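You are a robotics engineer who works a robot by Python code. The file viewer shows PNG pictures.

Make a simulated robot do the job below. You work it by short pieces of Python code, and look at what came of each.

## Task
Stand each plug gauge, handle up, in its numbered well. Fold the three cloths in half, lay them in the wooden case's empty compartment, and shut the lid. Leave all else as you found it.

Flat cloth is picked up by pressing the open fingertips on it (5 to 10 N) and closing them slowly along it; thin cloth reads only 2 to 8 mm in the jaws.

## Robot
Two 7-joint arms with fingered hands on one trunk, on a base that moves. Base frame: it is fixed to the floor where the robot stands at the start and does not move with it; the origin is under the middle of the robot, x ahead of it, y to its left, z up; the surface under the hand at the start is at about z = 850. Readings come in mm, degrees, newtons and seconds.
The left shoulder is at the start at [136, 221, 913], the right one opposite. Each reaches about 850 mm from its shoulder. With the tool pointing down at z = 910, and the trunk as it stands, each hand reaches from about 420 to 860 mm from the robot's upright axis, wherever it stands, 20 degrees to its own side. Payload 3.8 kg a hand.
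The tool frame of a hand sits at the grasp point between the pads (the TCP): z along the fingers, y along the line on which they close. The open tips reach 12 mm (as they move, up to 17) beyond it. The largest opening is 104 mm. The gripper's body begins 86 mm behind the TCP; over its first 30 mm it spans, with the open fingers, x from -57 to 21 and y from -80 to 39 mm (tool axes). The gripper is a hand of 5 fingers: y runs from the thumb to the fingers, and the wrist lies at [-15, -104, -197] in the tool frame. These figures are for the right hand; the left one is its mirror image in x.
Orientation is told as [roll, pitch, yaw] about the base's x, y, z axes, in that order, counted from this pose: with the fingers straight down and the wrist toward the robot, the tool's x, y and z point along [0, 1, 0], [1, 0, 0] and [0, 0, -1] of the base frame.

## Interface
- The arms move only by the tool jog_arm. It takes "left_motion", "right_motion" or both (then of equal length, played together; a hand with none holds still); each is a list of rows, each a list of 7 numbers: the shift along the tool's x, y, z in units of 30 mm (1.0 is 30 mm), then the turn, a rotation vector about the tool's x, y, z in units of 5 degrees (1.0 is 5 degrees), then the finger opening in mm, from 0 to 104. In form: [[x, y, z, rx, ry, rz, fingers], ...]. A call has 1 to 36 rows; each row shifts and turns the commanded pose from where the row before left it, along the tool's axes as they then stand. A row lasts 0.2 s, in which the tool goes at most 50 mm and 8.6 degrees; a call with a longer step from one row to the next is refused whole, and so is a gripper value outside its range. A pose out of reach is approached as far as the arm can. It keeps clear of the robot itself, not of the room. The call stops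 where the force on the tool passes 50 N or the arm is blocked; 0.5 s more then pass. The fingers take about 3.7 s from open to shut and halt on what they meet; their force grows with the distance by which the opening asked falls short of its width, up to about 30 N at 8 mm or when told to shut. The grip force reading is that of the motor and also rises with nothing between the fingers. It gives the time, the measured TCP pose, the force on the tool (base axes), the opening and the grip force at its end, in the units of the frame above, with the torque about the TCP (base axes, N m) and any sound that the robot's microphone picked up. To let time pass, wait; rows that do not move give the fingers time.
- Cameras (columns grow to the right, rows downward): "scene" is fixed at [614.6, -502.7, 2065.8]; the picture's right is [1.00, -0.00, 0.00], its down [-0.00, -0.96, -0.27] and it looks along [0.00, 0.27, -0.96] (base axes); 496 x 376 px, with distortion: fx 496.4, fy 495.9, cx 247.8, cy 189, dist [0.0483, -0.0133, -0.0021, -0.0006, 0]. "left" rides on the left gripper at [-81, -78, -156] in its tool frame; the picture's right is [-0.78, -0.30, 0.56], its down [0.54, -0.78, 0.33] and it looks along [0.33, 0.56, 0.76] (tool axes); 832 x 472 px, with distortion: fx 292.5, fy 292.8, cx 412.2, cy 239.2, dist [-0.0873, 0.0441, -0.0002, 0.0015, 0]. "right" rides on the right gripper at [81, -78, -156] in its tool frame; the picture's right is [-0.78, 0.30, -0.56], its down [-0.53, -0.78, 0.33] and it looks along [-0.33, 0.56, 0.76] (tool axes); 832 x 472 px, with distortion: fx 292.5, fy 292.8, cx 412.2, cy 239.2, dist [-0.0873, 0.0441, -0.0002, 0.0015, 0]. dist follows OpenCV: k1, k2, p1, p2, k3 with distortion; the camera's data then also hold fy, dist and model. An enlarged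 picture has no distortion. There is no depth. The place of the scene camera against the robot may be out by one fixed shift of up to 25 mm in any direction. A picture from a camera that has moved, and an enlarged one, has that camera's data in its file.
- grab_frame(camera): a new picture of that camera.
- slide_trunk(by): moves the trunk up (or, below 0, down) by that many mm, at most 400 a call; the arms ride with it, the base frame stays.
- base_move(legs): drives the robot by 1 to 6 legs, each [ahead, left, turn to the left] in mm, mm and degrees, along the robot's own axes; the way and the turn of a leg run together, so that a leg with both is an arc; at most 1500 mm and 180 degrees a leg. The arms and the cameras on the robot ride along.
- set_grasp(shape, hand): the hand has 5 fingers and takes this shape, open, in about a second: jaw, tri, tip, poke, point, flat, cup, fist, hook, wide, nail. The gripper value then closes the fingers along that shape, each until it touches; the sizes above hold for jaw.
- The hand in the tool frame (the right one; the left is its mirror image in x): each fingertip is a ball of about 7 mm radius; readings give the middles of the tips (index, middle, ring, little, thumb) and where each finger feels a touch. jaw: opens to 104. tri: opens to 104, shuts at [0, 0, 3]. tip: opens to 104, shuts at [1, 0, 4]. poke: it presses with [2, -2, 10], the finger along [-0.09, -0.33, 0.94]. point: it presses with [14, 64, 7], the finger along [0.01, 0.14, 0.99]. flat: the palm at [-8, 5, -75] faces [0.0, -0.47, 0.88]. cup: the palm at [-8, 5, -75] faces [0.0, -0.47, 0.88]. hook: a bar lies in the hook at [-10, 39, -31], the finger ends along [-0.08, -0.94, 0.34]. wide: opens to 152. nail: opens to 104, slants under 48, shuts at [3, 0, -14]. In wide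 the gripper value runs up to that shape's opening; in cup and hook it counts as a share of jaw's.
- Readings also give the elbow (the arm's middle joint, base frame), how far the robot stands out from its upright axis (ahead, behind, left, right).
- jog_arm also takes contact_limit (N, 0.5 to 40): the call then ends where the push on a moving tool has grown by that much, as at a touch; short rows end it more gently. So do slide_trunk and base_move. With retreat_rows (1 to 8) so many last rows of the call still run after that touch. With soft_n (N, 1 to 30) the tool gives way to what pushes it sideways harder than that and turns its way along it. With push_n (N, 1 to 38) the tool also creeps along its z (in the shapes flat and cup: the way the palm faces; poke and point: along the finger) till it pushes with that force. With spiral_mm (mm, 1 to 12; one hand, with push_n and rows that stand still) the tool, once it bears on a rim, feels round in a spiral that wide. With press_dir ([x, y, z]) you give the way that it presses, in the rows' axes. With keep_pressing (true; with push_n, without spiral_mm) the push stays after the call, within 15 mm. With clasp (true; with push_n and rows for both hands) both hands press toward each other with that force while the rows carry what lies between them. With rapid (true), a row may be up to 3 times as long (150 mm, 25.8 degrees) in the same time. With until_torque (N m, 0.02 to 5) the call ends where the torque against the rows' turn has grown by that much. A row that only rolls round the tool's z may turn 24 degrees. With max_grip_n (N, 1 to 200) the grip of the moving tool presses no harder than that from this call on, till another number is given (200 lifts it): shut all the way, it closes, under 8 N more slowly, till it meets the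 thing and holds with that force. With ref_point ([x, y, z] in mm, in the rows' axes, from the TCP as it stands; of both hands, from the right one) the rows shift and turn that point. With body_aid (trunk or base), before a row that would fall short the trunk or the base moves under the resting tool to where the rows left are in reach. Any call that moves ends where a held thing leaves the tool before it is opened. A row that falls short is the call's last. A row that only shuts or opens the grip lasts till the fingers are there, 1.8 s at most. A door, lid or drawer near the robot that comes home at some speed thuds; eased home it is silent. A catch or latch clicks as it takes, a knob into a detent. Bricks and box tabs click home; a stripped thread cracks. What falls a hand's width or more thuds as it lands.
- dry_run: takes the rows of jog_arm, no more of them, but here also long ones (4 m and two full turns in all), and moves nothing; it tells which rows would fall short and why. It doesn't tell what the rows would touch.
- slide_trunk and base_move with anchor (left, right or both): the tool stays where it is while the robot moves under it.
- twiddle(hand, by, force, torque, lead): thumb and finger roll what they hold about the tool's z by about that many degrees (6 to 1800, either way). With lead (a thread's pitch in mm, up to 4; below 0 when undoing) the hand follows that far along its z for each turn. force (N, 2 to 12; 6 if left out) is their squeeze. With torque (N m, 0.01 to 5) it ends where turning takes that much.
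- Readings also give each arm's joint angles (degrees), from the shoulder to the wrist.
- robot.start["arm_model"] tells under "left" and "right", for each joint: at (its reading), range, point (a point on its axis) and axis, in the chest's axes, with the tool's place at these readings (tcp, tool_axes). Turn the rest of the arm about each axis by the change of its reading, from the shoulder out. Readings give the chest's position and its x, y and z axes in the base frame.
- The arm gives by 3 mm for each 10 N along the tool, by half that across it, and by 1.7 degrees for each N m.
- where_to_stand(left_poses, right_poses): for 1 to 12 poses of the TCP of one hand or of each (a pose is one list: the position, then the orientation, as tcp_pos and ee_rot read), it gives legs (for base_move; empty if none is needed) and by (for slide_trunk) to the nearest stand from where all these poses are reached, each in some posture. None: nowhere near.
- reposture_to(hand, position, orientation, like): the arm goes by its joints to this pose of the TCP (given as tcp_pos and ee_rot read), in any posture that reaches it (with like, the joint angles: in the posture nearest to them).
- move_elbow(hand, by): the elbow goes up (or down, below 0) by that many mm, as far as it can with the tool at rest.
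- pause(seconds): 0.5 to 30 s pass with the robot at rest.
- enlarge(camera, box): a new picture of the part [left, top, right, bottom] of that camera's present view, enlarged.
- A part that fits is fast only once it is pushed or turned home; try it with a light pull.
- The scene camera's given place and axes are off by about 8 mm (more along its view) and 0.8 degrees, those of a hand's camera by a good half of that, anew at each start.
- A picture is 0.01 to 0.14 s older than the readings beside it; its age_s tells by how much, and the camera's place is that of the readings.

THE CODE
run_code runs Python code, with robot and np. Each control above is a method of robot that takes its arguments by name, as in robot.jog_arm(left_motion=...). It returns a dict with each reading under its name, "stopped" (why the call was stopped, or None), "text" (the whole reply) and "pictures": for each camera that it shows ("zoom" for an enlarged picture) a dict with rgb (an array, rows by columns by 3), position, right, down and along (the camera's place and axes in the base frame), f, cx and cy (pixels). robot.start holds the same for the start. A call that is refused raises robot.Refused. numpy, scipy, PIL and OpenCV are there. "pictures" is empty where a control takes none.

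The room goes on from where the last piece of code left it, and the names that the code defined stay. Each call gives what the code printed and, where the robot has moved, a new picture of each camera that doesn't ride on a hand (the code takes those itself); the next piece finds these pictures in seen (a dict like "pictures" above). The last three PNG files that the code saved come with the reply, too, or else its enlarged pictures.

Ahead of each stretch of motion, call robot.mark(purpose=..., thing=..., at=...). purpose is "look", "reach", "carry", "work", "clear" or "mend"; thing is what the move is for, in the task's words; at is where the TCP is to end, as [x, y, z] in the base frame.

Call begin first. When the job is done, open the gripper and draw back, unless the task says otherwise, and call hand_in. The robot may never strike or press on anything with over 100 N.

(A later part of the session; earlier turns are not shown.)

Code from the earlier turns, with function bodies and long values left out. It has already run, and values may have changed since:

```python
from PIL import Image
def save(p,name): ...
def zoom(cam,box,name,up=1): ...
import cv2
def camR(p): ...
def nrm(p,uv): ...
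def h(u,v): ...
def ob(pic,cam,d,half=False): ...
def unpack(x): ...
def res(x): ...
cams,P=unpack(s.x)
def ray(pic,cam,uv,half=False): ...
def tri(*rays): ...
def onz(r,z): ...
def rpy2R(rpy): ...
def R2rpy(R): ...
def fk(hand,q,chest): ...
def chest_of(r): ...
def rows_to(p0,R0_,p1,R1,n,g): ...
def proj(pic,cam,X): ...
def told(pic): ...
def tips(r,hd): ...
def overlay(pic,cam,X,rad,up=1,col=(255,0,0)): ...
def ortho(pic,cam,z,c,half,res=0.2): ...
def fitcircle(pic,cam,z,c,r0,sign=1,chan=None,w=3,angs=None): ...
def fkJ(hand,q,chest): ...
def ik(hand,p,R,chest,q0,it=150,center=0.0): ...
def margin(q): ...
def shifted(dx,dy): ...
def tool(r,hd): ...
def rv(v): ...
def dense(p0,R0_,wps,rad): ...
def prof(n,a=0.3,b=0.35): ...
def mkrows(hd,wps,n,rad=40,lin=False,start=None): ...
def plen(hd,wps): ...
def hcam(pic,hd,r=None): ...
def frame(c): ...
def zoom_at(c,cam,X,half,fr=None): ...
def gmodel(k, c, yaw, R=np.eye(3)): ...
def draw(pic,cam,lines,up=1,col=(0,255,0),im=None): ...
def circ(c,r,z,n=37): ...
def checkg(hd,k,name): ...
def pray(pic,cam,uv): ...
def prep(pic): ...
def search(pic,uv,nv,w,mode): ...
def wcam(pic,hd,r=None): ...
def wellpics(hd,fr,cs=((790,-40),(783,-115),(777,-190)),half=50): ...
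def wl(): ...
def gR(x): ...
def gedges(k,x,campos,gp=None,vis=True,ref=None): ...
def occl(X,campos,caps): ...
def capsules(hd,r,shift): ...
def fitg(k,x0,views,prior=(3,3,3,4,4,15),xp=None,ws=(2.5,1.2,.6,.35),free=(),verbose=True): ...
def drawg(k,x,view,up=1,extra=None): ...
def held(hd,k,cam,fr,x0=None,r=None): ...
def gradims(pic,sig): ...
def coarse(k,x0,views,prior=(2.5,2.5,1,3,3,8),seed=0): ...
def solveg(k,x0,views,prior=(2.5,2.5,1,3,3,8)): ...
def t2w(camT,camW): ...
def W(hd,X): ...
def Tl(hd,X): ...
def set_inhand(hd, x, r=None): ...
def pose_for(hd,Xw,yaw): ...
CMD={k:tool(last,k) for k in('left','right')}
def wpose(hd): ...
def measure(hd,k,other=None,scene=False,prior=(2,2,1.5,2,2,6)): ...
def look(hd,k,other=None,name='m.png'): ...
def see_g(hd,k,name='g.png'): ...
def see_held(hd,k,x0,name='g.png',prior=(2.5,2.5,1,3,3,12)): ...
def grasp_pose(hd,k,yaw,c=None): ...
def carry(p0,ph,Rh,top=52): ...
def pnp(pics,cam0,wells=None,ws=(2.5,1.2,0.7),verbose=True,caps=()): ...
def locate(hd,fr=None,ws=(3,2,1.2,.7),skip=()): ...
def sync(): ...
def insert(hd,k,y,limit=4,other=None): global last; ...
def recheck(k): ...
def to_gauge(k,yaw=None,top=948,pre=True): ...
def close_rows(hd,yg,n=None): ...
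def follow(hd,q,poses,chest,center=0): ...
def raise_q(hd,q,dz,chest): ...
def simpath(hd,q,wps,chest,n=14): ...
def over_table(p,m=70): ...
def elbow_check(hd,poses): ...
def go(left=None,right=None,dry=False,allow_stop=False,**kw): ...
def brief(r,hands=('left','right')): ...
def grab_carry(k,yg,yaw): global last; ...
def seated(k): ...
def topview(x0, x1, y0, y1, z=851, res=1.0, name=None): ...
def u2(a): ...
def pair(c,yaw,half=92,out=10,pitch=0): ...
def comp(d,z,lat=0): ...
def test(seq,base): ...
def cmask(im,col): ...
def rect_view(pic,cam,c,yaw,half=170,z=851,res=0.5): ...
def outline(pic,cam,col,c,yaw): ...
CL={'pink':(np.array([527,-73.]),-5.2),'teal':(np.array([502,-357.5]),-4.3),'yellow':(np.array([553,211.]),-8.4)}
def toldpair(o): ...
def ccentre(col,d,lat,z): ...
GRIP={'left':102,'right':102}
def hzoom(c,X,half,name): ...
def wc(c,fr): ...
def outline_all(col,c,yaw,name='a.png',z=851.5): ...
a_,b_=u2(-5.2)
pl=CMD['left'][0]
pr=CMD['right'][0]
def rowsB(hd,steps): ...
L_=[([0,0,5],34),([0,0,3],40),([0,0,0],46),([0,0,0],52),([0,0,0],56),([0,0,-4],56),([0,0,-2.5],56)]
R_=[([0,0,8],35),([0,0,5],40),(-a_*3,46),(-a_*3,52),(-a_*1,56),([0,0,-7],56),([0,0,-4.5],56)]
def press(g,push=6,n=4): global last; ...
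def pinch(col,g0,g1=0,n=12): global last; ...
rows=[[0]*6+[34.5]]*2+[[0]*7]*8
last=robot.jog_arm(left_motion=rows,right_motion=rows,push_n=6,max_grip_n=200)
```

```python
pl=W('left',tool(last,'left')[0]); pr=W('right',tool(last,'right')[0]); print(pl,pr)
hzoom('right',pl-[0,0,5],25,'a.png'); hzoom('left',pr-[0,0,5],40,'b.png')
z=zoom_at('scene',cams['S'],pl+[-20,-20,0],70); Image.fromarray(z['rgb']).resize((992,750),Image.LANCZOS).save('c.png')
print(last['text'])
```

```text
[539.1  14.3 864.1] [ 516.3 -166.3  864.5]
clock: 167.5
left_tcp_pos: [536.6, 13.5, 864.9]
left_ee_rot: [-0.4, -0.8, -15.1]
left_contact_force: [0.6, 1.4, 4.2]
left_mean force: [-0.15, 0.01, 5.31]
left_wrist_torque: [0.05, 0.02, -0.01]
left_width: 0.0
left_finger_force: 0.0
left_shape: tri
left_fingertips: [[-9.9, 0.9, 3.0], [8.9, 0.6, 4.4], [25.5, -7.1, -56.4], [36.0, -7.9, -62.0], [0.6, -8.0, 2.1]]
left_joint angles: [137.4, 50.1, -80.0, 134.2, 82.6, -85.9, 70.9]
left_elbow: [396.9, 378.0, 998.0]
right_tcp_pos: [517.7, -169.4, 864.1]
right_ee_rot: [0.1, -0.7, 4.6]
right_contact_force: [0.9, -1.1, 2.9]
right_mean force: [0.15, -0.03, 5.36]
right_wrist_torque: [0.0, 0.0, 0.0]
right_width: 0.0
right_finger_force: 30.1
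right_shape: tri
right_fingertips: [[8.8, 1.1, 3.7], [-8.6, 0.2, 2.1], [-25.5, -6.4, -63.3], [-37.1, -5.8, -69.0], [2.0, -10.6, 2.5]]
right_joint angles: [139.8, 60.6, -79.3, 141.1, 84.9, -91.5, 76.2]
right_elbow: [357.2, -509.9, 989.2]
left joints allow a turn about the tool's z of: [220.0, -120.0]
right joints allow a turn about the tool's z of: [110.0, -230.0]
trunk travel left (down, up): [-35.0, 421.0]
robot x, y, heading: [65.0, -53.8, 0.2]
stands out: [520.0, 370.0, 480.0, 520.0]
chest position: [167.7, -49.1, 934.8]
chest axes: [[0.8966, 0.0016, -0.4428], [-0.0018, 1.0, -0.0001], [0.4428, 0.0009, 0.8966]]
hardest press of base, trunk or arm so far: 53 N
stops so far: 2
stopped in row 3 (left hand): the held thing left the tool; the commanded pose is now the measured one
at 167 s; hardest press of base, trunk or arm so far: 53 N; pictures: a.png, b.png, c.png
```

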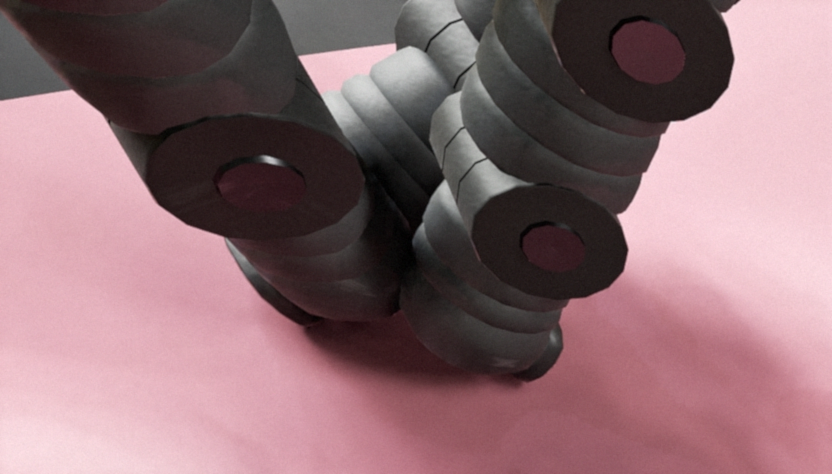

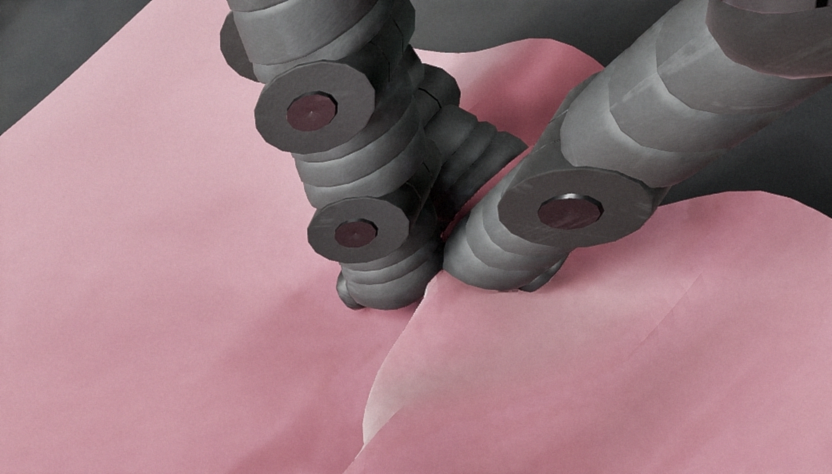

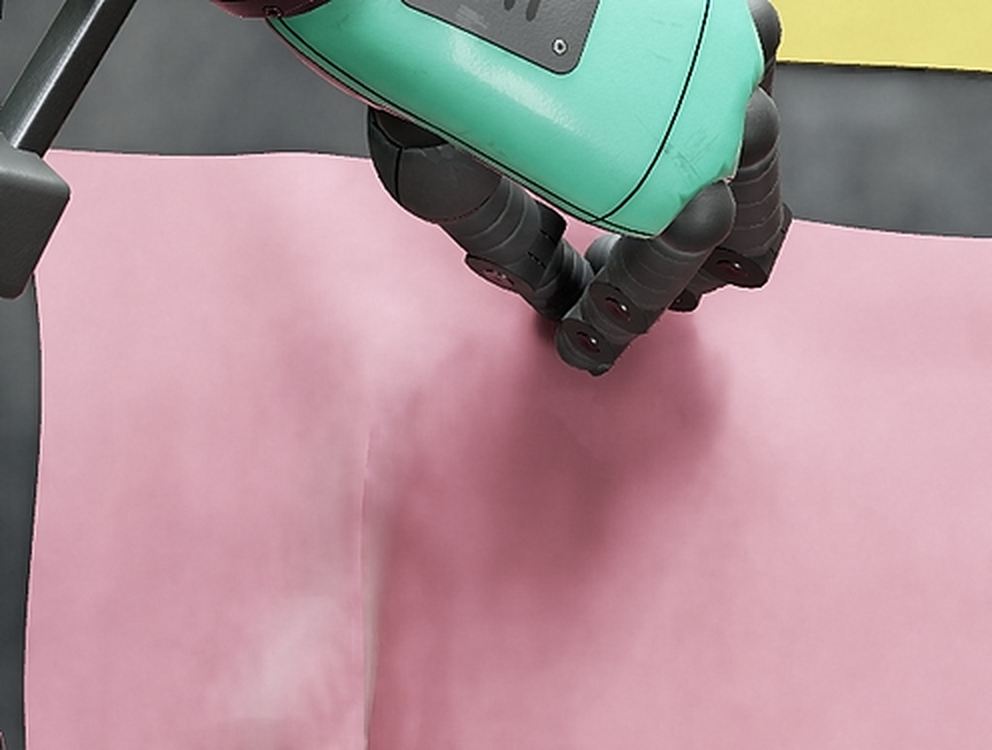

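```python
sync()
robot.mark(purpose='mend',thing='pink cloth (pinch anew)',at=last['left_tcp_pos'])
gl=np.linspace(0,102,19)[1:]
L_=[([0,0,5],102),([0,0,6],102),([0,0,4],102)]+[([0,0,.02],102)]*11+[([0,0,-4],102),([0,0,-5],102),([0,0,-4],102),([0,0,-2],102)]
R_=[([0,0,1.5],0)]+[([0,0,.01],0)]*8+[([0,0,.5],46),([0,0,.5],46)]+[(a_*2.2,46)]*6+[([0,0,-2],46)]
last=robot.jog_arm(left_motion=rowsB('left',L_),right_motion=rowsB('right',R_)); GRIP.update(left=102,right=46); sync(); brief(last)
outline_all('pink',*CL['pink']); pl=W('left',tool(last,'left')[0]); hzoom('right',pl-[0,0,0],50,'b.png'); save(frame('left'),'c.png')
```

```text
t 172.1 stopped: None
  left [536.7, 13.4, 864.3] [-0.4, -1.1, -15.1] F [-0.8, 0.3, 3.3] w 97.2 gf 0.2 elb [397.2, 378.0, 995.8] q [137, 50, -80, 134, 82, -86, 71] touch []
  right [530.5, -170.5, 863.7] [0.1, -0.6, 4.6] F [-0.3, 0.2, 0.8] w 45.5 gf 0.1 elb [360.1, -509.1, 987.0] q [139, 60, -80, 139, 84, -91, 74] touch []
pink lat 110 near -116.2 far 116.6 mid 0.2
pink lat 92 near -119.2 far 118.4 mid -0.4
pink lat 46 near -112.6 far 117.8 mid 2.6
pink lat 0 near -109.6 far 120.8 mid 5.6
pink lat -46 near -103.0 far 115.4 mid 6.2
pink lat -92 near -97.6 far 107.0 mid 4.7
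pink lat -110 near -93.4 far 104.6 mid 5.6
   d -100 left 116.8 right -69.8
   d 0 left 117.4 right -125.6
   d 100 left 112.6 right -132.2
at 172 s; hardest press of base, trunk or arm so far: 53 N; pictures: scene, a.png, b.png, c.png
```

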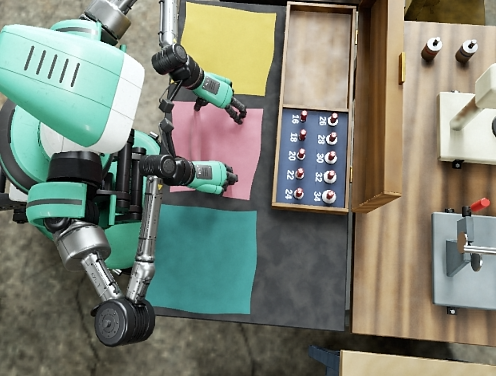

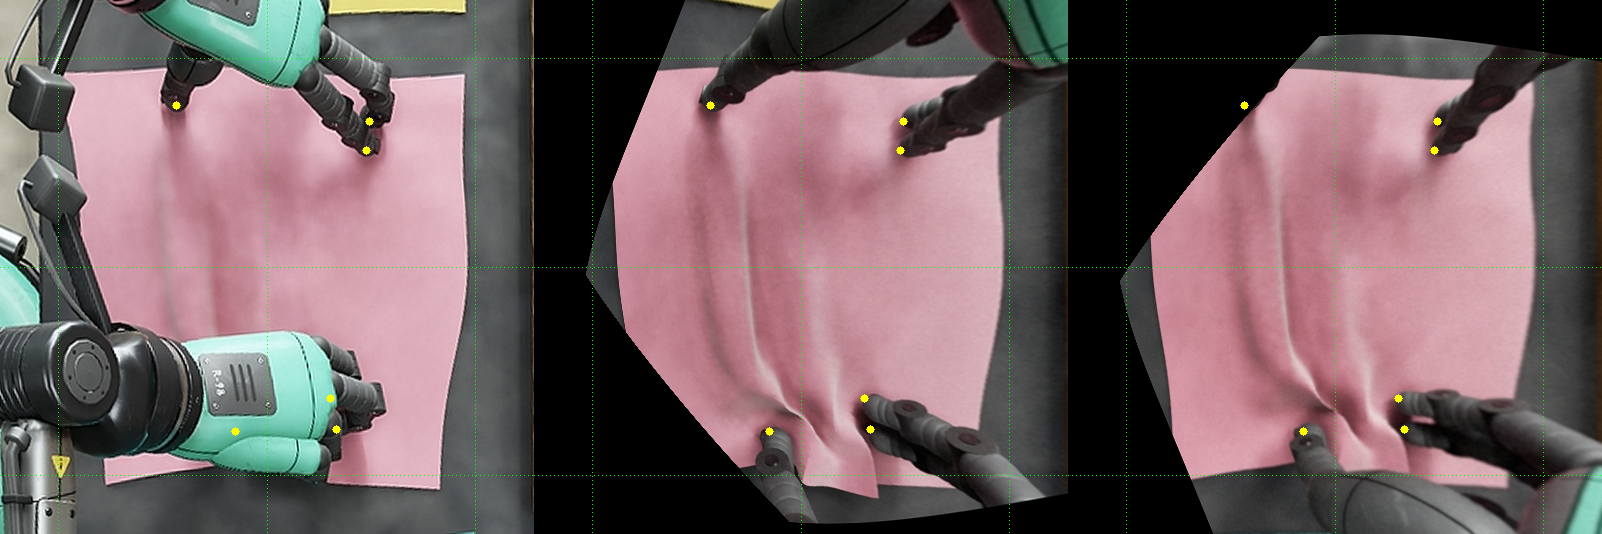

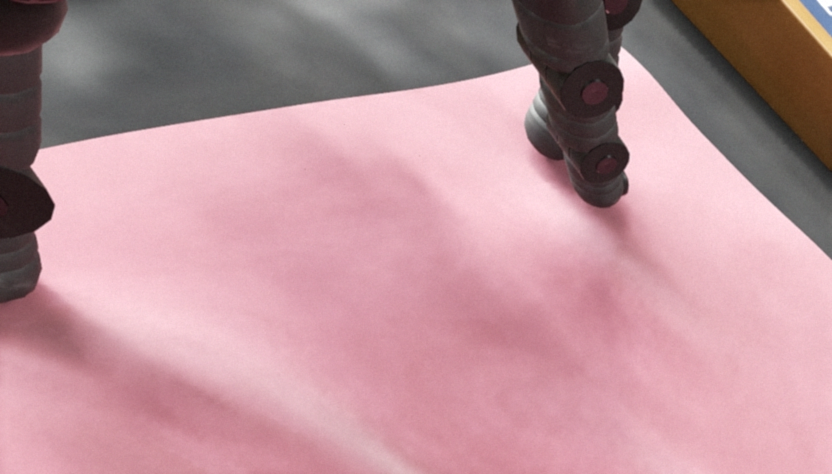

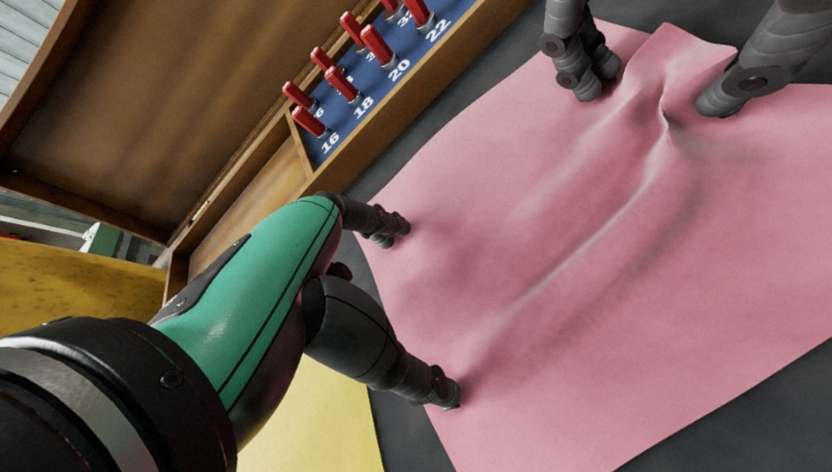

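```python
robot.mark(purpose='work',thing='pink cloth (pinch its middle line)',at=last['left_tcp_pos'])
rows=[[0]*6+[97]]*3+[[0,0,0.002,0,0,0,float(g)] for g in np.linspace(97,0,23)[1:]]+[[0]*7]*2
last=robot.jog_arm(left_motion=rows,push_n=8); GRIP.update(left=0); sync(); brief(last); print(last['left_fingertips'],last.get('left_mean force'))
outline_all('pink',*CL['pink']); pl=W('left',tool(last,'left')[0]); hzoom('right',pl-[0,0,0],50,'b.png'); save(frame('left'),'c.png')
```

```text
t 183.4 stopped: None
  left [538.5, 14.5, 864.3] [-0.5, -1.5, -14.8] F [3.5, 3.3, 9.6] w 6.9 gf 30.3 elb [397.0, 378.9, 993.9] q [136, 50, -79, 134, 81, -86, 71] touch []
  right [530.2, -170.0, 864.1] [0.1, -0.5, 4.6] F [-1.2, -0.4, 1.1] w 45.8 gf 0.0 elb [360.3, -508.1, 986.9] q [139, 60, -80, 139, 84, -91, 74] touch []
[[-10.3, 14.5, 2.5], [6.5, 5.6, 1.3], [25.3, -4.5, -65.2], [37.6, -4.6, -69.3], [-6.2, 0.5, -1.6]] [3.54, 2.57, 9.54]
pink lat 110 near -39.4 far 95.6 mid 28.1
pink lat 92 near -45.4 far 99.2 mid 26.9
pink lat 46 near -64.0 far 114.8 mid 25.4
pink lat 0 near -77.2 far 113.0 mid 17.9
pink lat -46 near -85.0 far 110.0 mid 12.5
pink lat -92 near -95.8 far 108.2 mid 6.2
pink lat -110 near -92.2 far 107.0 mid 7.4
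   d 0 left 97.0 right -126.2
   d 100 left 99.4 right -120.8
at 183 s; hardest press of base, trunk or arm so far: 53 N; pictures: scene, a.png, b.png, c.png
```

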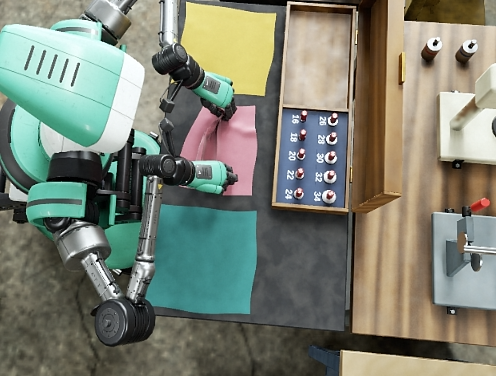

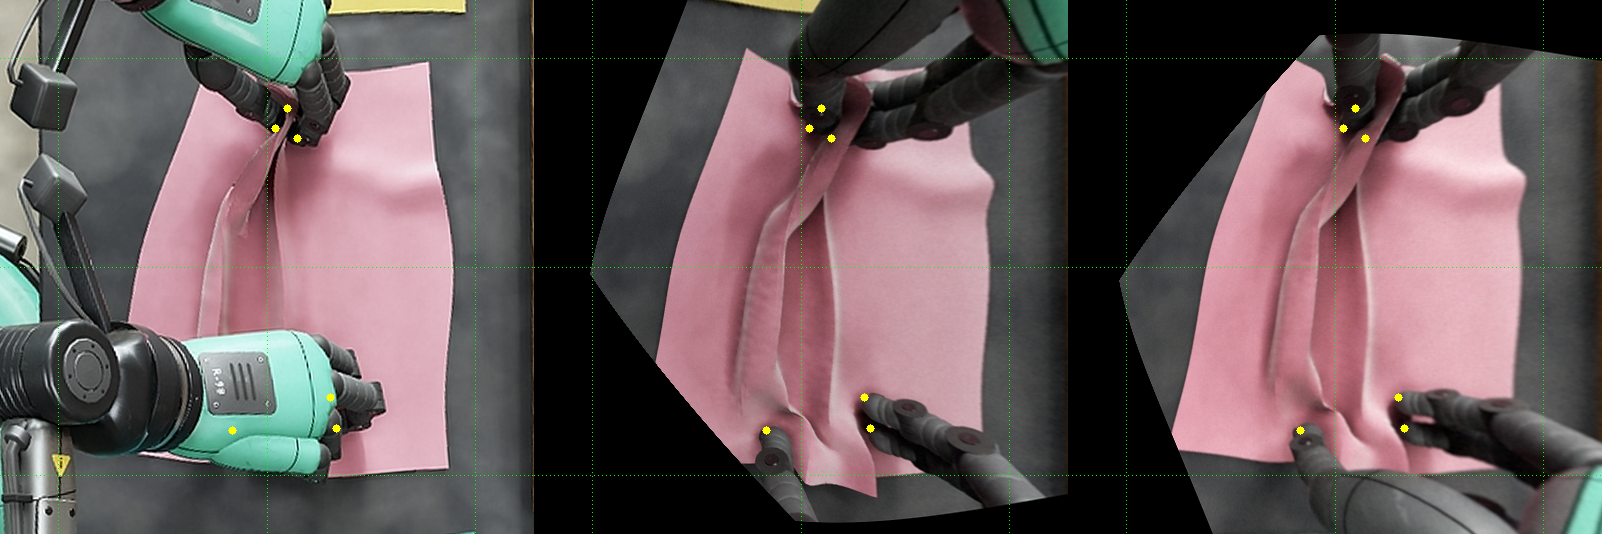

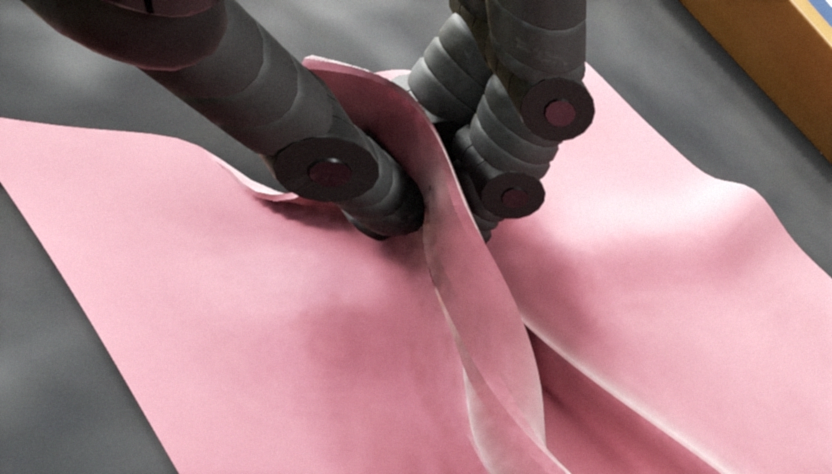

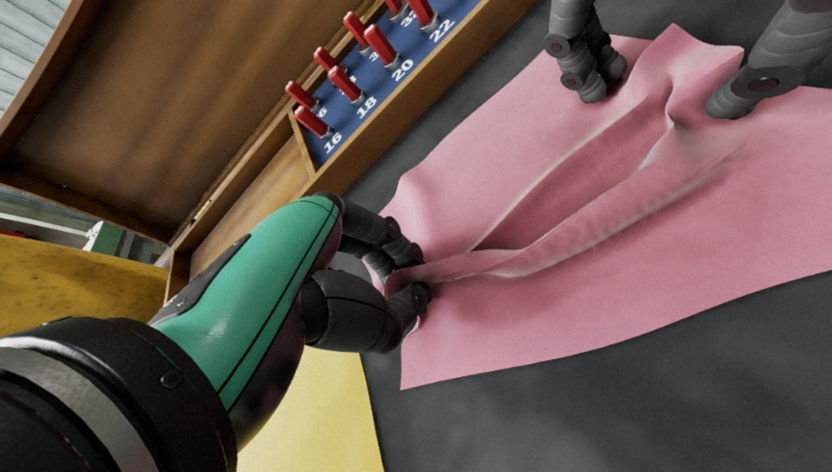

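```python
robot.mark(purpose='work',thing='pink cloth (pinch its middle line)',at=last['right_tcp_pos'])
last=robot.jog_arm(right_motion=[[0]*7]); GRIP['right']=0; brief(last,('right',)); print(last['right_fingertips'])
robot.mark(purpose='mend',thing='pink cloth (even out the ridge)',at=last['left_tcp_pos'])
rows=[[0,0,0,0,0,0,float(g)] for g in(20,35,50,62,74)]
last=robot.jog_arm(left_motion=rows,push_n=8); GRIP.update(left=74); sync(); brief(last); print(last['left_fingertips'],last.get('left_mean force'),last['left_wrist_torque'])
outline_all('pink',*CL['pink']); pl=W('left',tool(last,'left')[0]); hzoom('right',pl-[0,0,0],50,'b.png'); save(frame('left'),'c.png')
```

```text
t 186.3 stopped: None
  right [529.7, -169.8, 865.3] [0.1, -0.7, 4.6] F [-1.4, 0.6, 3.8] w 0.0 gf 29.9 elb [360.1, -508.9, 988.1] q [139, 60, -80, 139, 84, -91, 74] touch []
[[9.3, 2.2, 3.6], [-8.2, 4.6, 4.7], [-25.0, -7.8, -60.5], [-35.9, -8.1, -66.6], [-0.4, -11.0, 3.7]]
t 191.8 stopped: None
  left [535.7, 13.0, 864.3] [-0.3, -1.2, -15.0] F [-1.2, 0.9, 9.2] w 73.3 gf 7.2 elb [398.0, 377.0, 994.0] q [136, 50, -79, 134, 82, -86, 71] touch []
  right [529.6, -169.9, 865.3] [0.2, -0.7, 4.7] F [-1.5, 1.5, 3.9] w 0.0 gf 29.9 elb [360.1, -508.9, 988.1] q [139, 60, -80, 139, 84, -91, 74] touch []
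[[-7.6, 38.3, 3.8], [9.5, 40.0, 3.2], [25.1, -7.3, -57.0], [35.7, -7.8, -62.8], [-1.0, -50.7, 3.0]] [1.19, -0.31, 8.12] [0.1, 0.17, 0.01]
pink lat 110 near -91.0 far 96.2 mid 2.6
pink lat 92 near -88.0 far 100.4 mid 6.2
pink lat 46 near -82.0 far 102.8 mid 10.4
pink lat 0 near -83.8 far 105.8 mid 11.0
pink lat -46 near -82.6 far 99.8 mid 8.6
pink lat -92 near -85.0 far 88.4 mid 1.7
pink lat -110 near -86.2 far 86.0 mid -0.1
   d 0 left 131.2 right -90.8
   d 100 left 101.8 right -47.6
at 192 s; hardest press of base, trunk or arm so far: 53 N; pictures: scene, a.png, b.png, c.png
```

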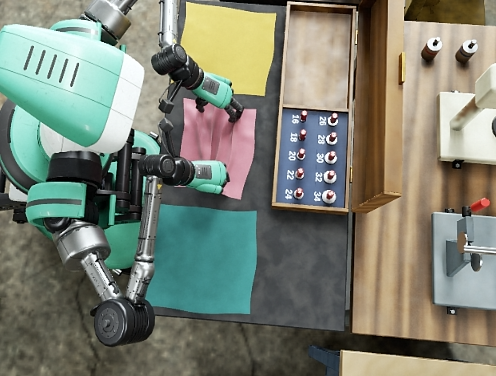

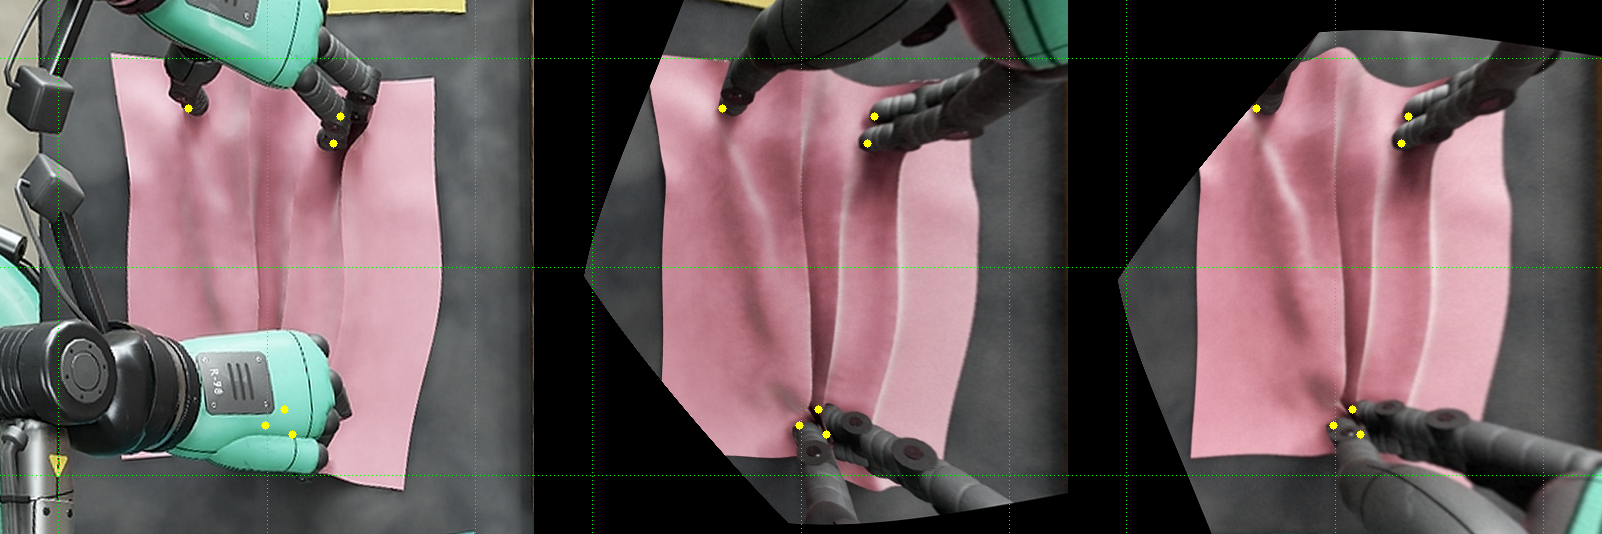

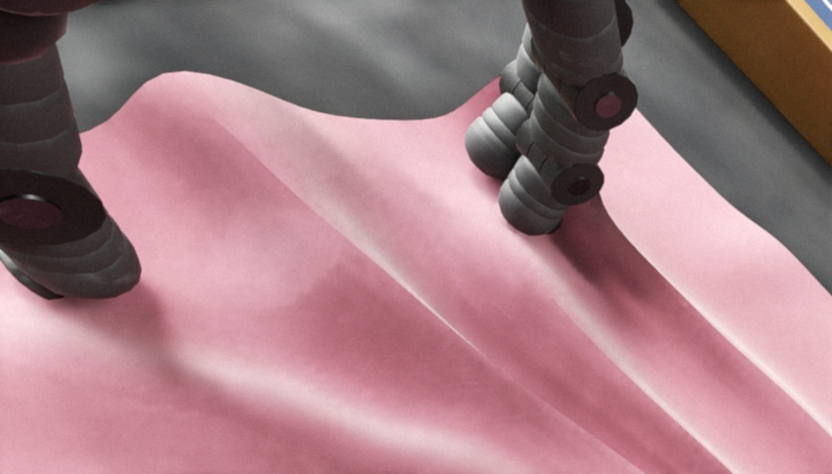

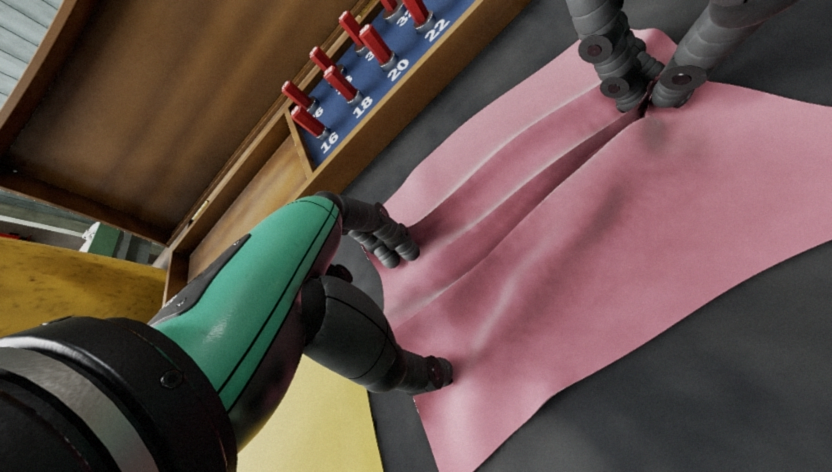

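```python
sync(); robot.mark(purpose='work',thing='pink cloth (pinch its middle line)',at=(CMD['left'][0]+a_*24).tolist())
gs=np.linspace(73,0,15)[1:]
L_=[([0,0,4.0],73)]+[(a_*24/14,float(g)) for g in gs]+[([0,0,0],0)]
last=robot.jog_arm(left_motion=rowsB('left',L_)); GRIP.update(left=0); sync(); brief(last); print(last['left_fingertips'])
outline_all('pink',*CL['pink']); pl=W('left',tool(last,'left')[0]); hzoom('right',pl-[0,0,0],50,'b.png'); save(frame('left'),'c.png')
```

```text
t 196.0 stopped: None
  left [559.9, 10.4, 865.3] [-0.5, -0.8, -15.2] F [0.0, -1.0, 0.9] w 2.2 gf 30.1 elb [406.2, 371.0, 991.0] q [135, 48, -80, 130, 80, -86, 68] touch []
  right [529.8, -169.8, 865.2] [0.2, -0.6, 4.7] F [-2.1, 1.5, 4.2] w 0.0 gf 29.9 elb [360.1, -507.9, 988.0] q [139, 60, -80, 139, 84, -91, 74] touch []
[[-14.0, 4.2, 2.5], [7.8, 7.7, 3.1], [25.4, -5.0, -65.0], [37.3, -5.5, -70.1], [-2.3, -0.7, -1.1]]
pink lat 110 near -42.4 far 97.4 mid 27.5
pink lat 92 near -46.0 far 99.8 mid 26.9
pink lat 46 near -59.8 far 103.4 mid 21.8
pink lat 0 near -70.6 far 105.8 mid 17.6
pink lat -46 near -76.6 far 100.4 mid 11.9
pink lat -92 near -84.4 far 88.4 mid 2.0
pink lat -110 near -42.4 far 85.4 mid 21.5
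   d 0 left 108.4 right -90.2
   d 100 left 92.2 right -48.8
at 196 s; hardest press of base, trunk or arm so far: 53 N; pictures: scene, a.png, b.png, c.png
```

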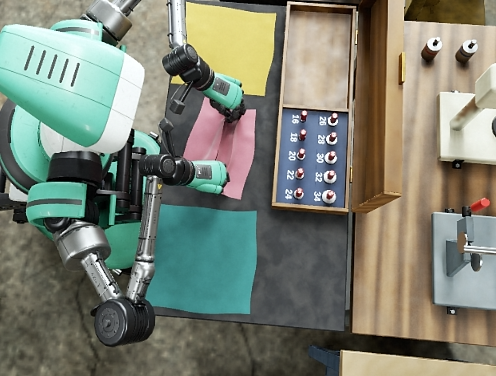

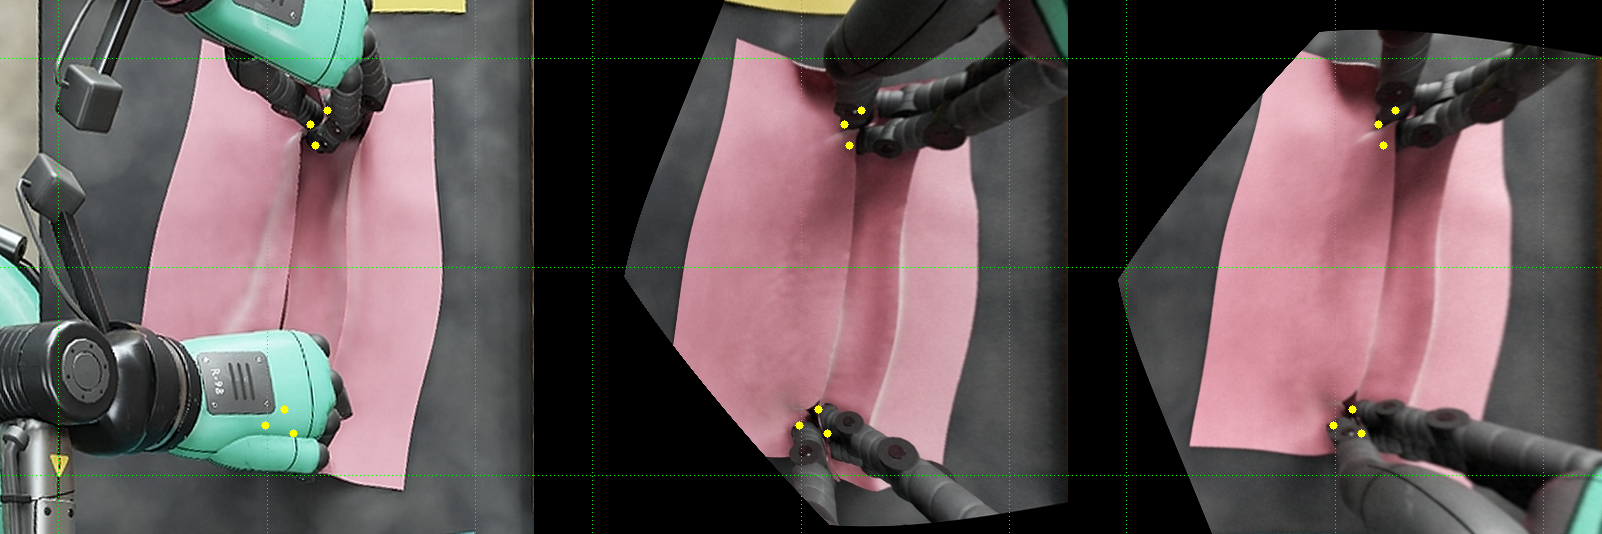

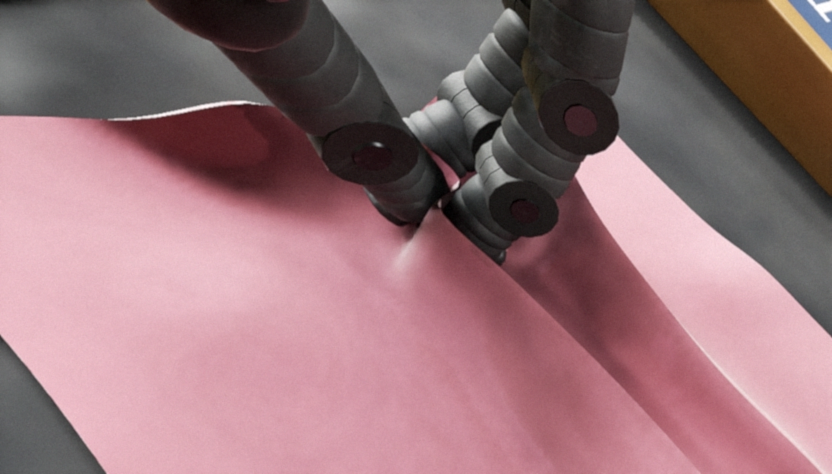

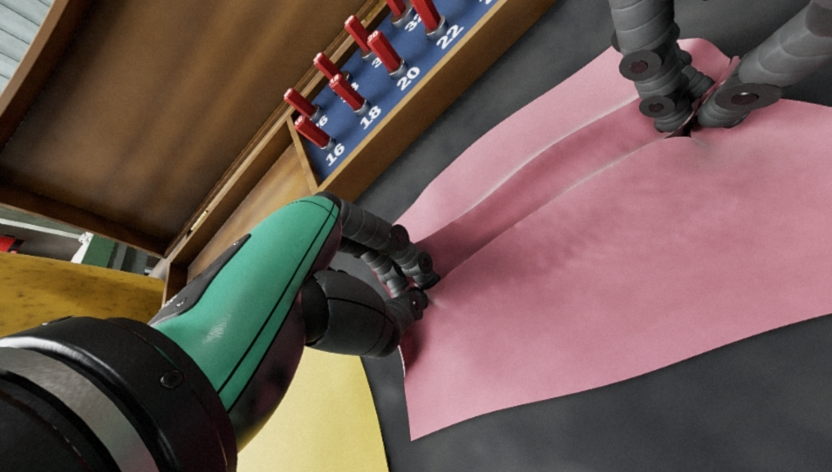

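```python
sync(); pl=CMD['left'][0];pr=CMD['right'][0]
kw=dict(left=[(pl+[0,0,140]+a_*5,None)],right=[(pr+[0,0,140]+a_*25,None)],n=12)
assert go(dry=True,**kw)
robot.mark(purpose='work',thing='pink cloth (fold: lift by the middle line)',at=(pr+[0,0,140]).tolist()); go(allow_stop=True,**kw)
save(frame('left'),'a.png'); save(frame('right'),'b.png'); zoom('scene',[150,70,290,215],'c',2)
```

```text
n 12 ['every row is in reach']
  sim left elbow min over table 992 margin 14 err 0.1 end elbow [ 406.  339. 1047.] [147.  40. -71. 110.  94. -96.  58.]
  sim right elbow min over table 989 margin 5 err 0.1 end elbow [ 375. -474. 1040.] [ 150.   50.  -73.  115.   95. -101.   62.]
t 199.1 stopped: None
  left [565.7, 10.2, 1004.2] [-0.4, -0.7, -15.2] F [0.3, -0.5, -0.5] w 1.2 gf 30.4 elb [405.1, 339.8, 1048.9] q [147, 40, -72, 110, 94, -96, 58] touch []
  right [555.8, -171.8, 1003.3] [0.2, -0.6, 4.7] F [-0.3, -0.1, -0.2] w 0.0 gf 29.8 elb [375.9, -474.2, 1040.0] q [150, 50, -72, 115, 95, -101, 63] touch []
   left told-target [ 0.8  0.3 -0.7]
   right told-target [ 1.1  0.3 -1.5]
at 200 s; hardest press of base, trunk or arm so far: 53 N; pictures: scene, a.png, b.png, c.png
```

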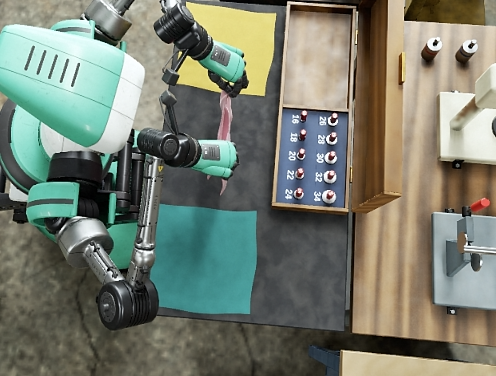

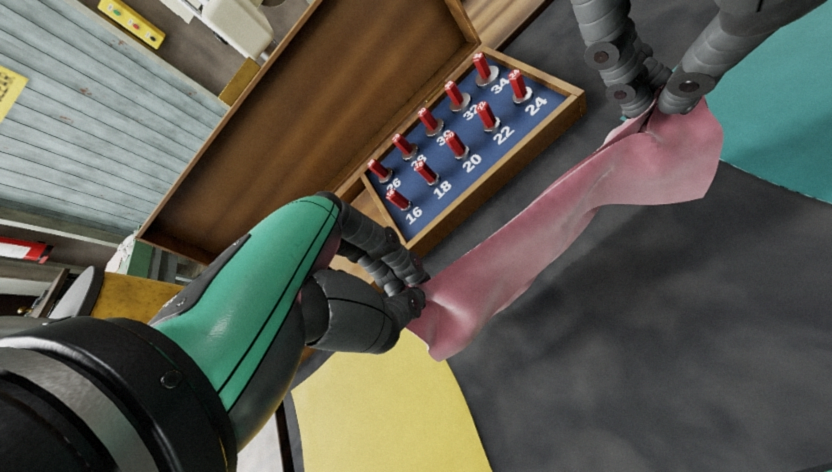

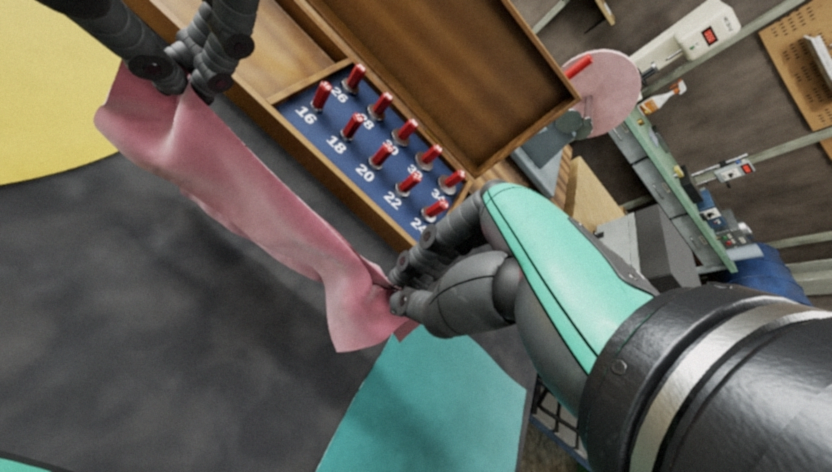

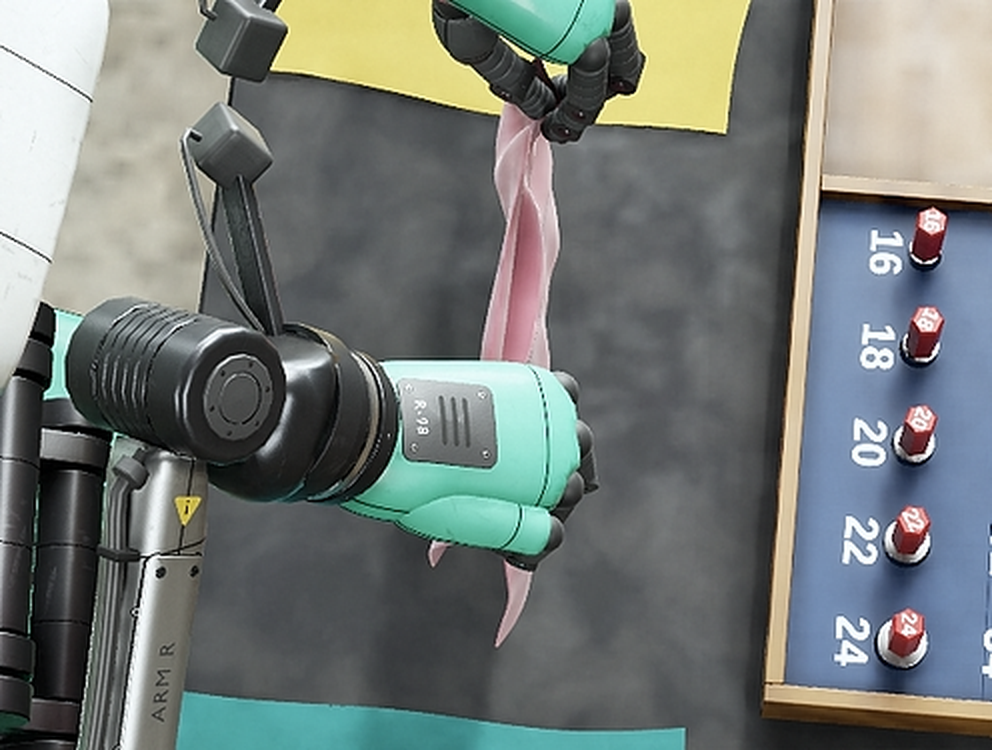

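```python
fl_=frame('left');fr_=frame('right'); cl_=wc('left',fl_);cr_=wc('right',fr_)
print('TCP',W('left',tool(last,'left')[0]),W('right',tool(last,'right')[0]))
print('near right',tri(pray(fr_,cr_,(338,351)),ray('c','S',(432,566),1)),tri(pray(fr_,cr_,(338,351)),pray(fl_,cl_,(705,203))))
print('far right',tri(pray(fr_,cr_,(400,340)),ray('c','S',(497,645),1)))
print('near left',tri(pray(fr_,cr_,(95,122)),pray(fl_,cl_,(440,361))))
def side_view(pic,cam,c,yaw,res=.5):
    ex_,ey_=u2(yaw); gy=np.arange(150,-150,-res); gz=np.arange(1020,840,-res); A,B=np.meshgrid(gy,gz); X=np.r_[c[:2],0]+A.reshape(-1,1)*ey_+B.reshape(-1,1)*[0,0,1]
    uv=proj(pic,cam,X)[0].reshape(*A.shape,2).astype(np.float32); im=cv2.remap(pic['rgb'],uv[...,0],uv[...,1],cv2.INTER_CUBIC)
    for z in range(860,1020,20): i=int((1020-z)/res); im[i,::6]=(0,255,0); cv2.putText(im,str(z),(2,i-2),0,.4,(0,255,0))
    return im
mid=(W('left',tool(last,'left')[0])+W('right',tool(last,'right')[0]))/2
Image.fromarray(np.vstack([np.hstack([side_view(f,c,mid+a_*d,-4) for f,c in((fl_,cl_),(fr_,cr_))]) for d in(-12,4)])).save('a.png')
hzoom('right',mid+[0,50,-70],70,'b.png'); hzoom('left',mid+[0,0,-70],90,'c.png');
```

```text
TCP [ 569.1   11.6 1003.1] [ 554.3 -167.6 1003.8]
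near right (array([ 518.3, -176.7,  904.5]), [0.3, 0.3]) (array([ 518.1, -178.1,  897.1]), [2.2, 2.2])
far right (array([ 550.5, -219.1,  921.9]), [0.7, 0.7])
near left (array([546.9,  41.8, 947.2]), [0.6, 0.6])
at 200 s; hardest press of base, trunk or arm so far: 53 N; pictures: a.png, b.png, c.png
```

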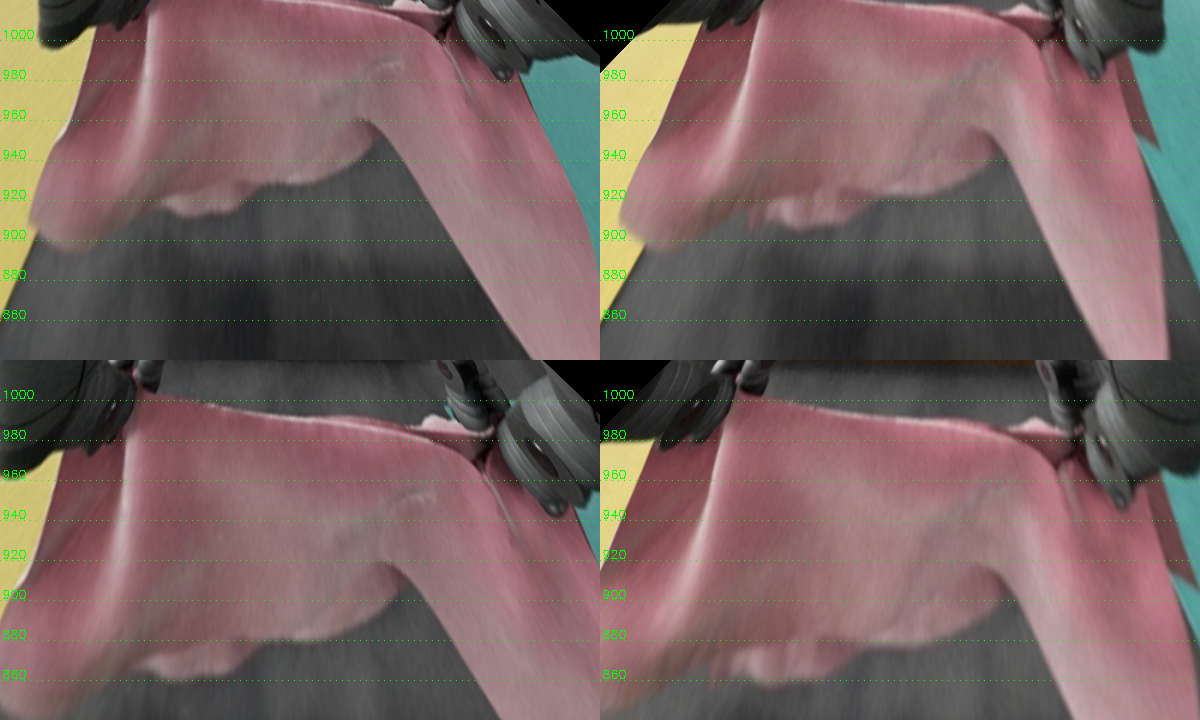

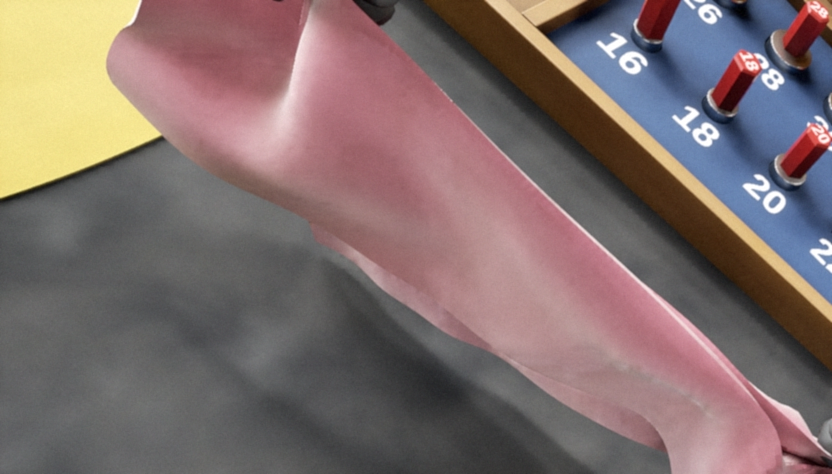

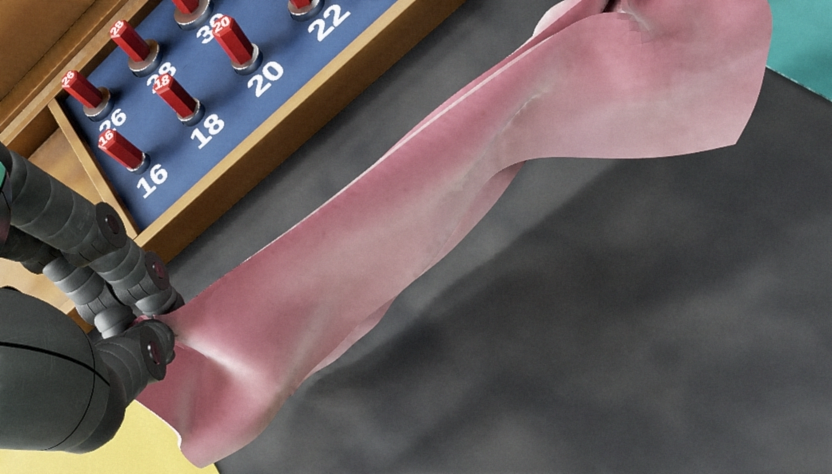

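```python
sync(); pl=CMD['left'][0];pr=CMD['right'][0]
kw=dict(left=[(pl+[0,0,25]+b_*4+a_*12,None)],right=[(pr+[0,0,25]-b_*4+a_*5,None)],n=4)
assert go(dry=True,**kw)
robot.mark(purpose='carry',thing='pink cloth',at=comp(120,880,-92).tolist()); go(allow_stop=True,**kw)
assert not last['stopped']
last=robot.base_move(legs=[[58,245,0]]); brief(last); sync(); print(last['robot x, y, heading'],last['chest position']); BASE=np.array([128.,195,0])
for hd in('left','right'): print(hd,W(hd,tool(last,hd)[0]))
print(comp(0,0,92),comp(0,0,-92))
save(frame('left'),'a.png'); save(frame('right'),'b.png'); zoom('scene',[190,0,370,135],'c',2)
```

```text
n 4 ['every row is in reach']
  sim left elbow min over table 1049 margin 18 err 0.0 end elbow [ 407.  331. 1057.] [149.  38. -71. 104.  95. -97.  54.]
  sim right elbow min over table 1040 margin 12 err 0.0 end elbow [ 377. -468. 1049.] [ 151.   48.  -72.  111.   96. -103.   60.]
t 201.2 stopped: None
  left [578.0, 12.8, 1029.8] [-0.4, -0.7, -15.2] F [0.0, -3.0, -0.6] w 1.2 gf 29.9 elb [406.9, 329.8, 1057.0] q [148, 38, -71, 104, 94, -98, 54] touch []
  right [560.9, -175.6, 1027.5] [0.3, -0.5, 4.6] F [0.1, 2.7, 0.1] w 0.0 gf 29.8 elb [377.9, -467.0, 1047.9] q [151, 48, -72, 110, 95, -103, 60] touch []
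   left told-target [-0.  -0.3  1. ]
   right told-target [ 0.5  0.6 -0.4]
t 203.6 stopped: None
  left [638.0, 254.2, 1029.7] [-0.4, -0.7, -15.3] F [0.1, -2.9, -0.6] w 1.0 gf 29.9 elb [468.1, 571.1, 1057.2] q [148, 38, -71, 104, 94, -98, 54] touch []
  right [620.5, 65.3, 1027.8] [0.2, -0.5, 4.6] F [0.1, 2.6, 0.3] w 0.0 gf 30.0 elb [437.1, -226.0, 1048.0] q [151, 48, -71, 110, 95, -103, 60] touch []
[131.4, 193.4, 0.1] [228.0, 192.8, 934.7]
left [ 640.2  256.  1027.3]
right [ 617.2   70.1 1027.2]
[725.2 266.8   0. ] [709.4  83.5   0. ]
at 204 s; hardest press of base, trunk or arm so far: 53 N; pictures: scene, a.png, b.png, c.png
```

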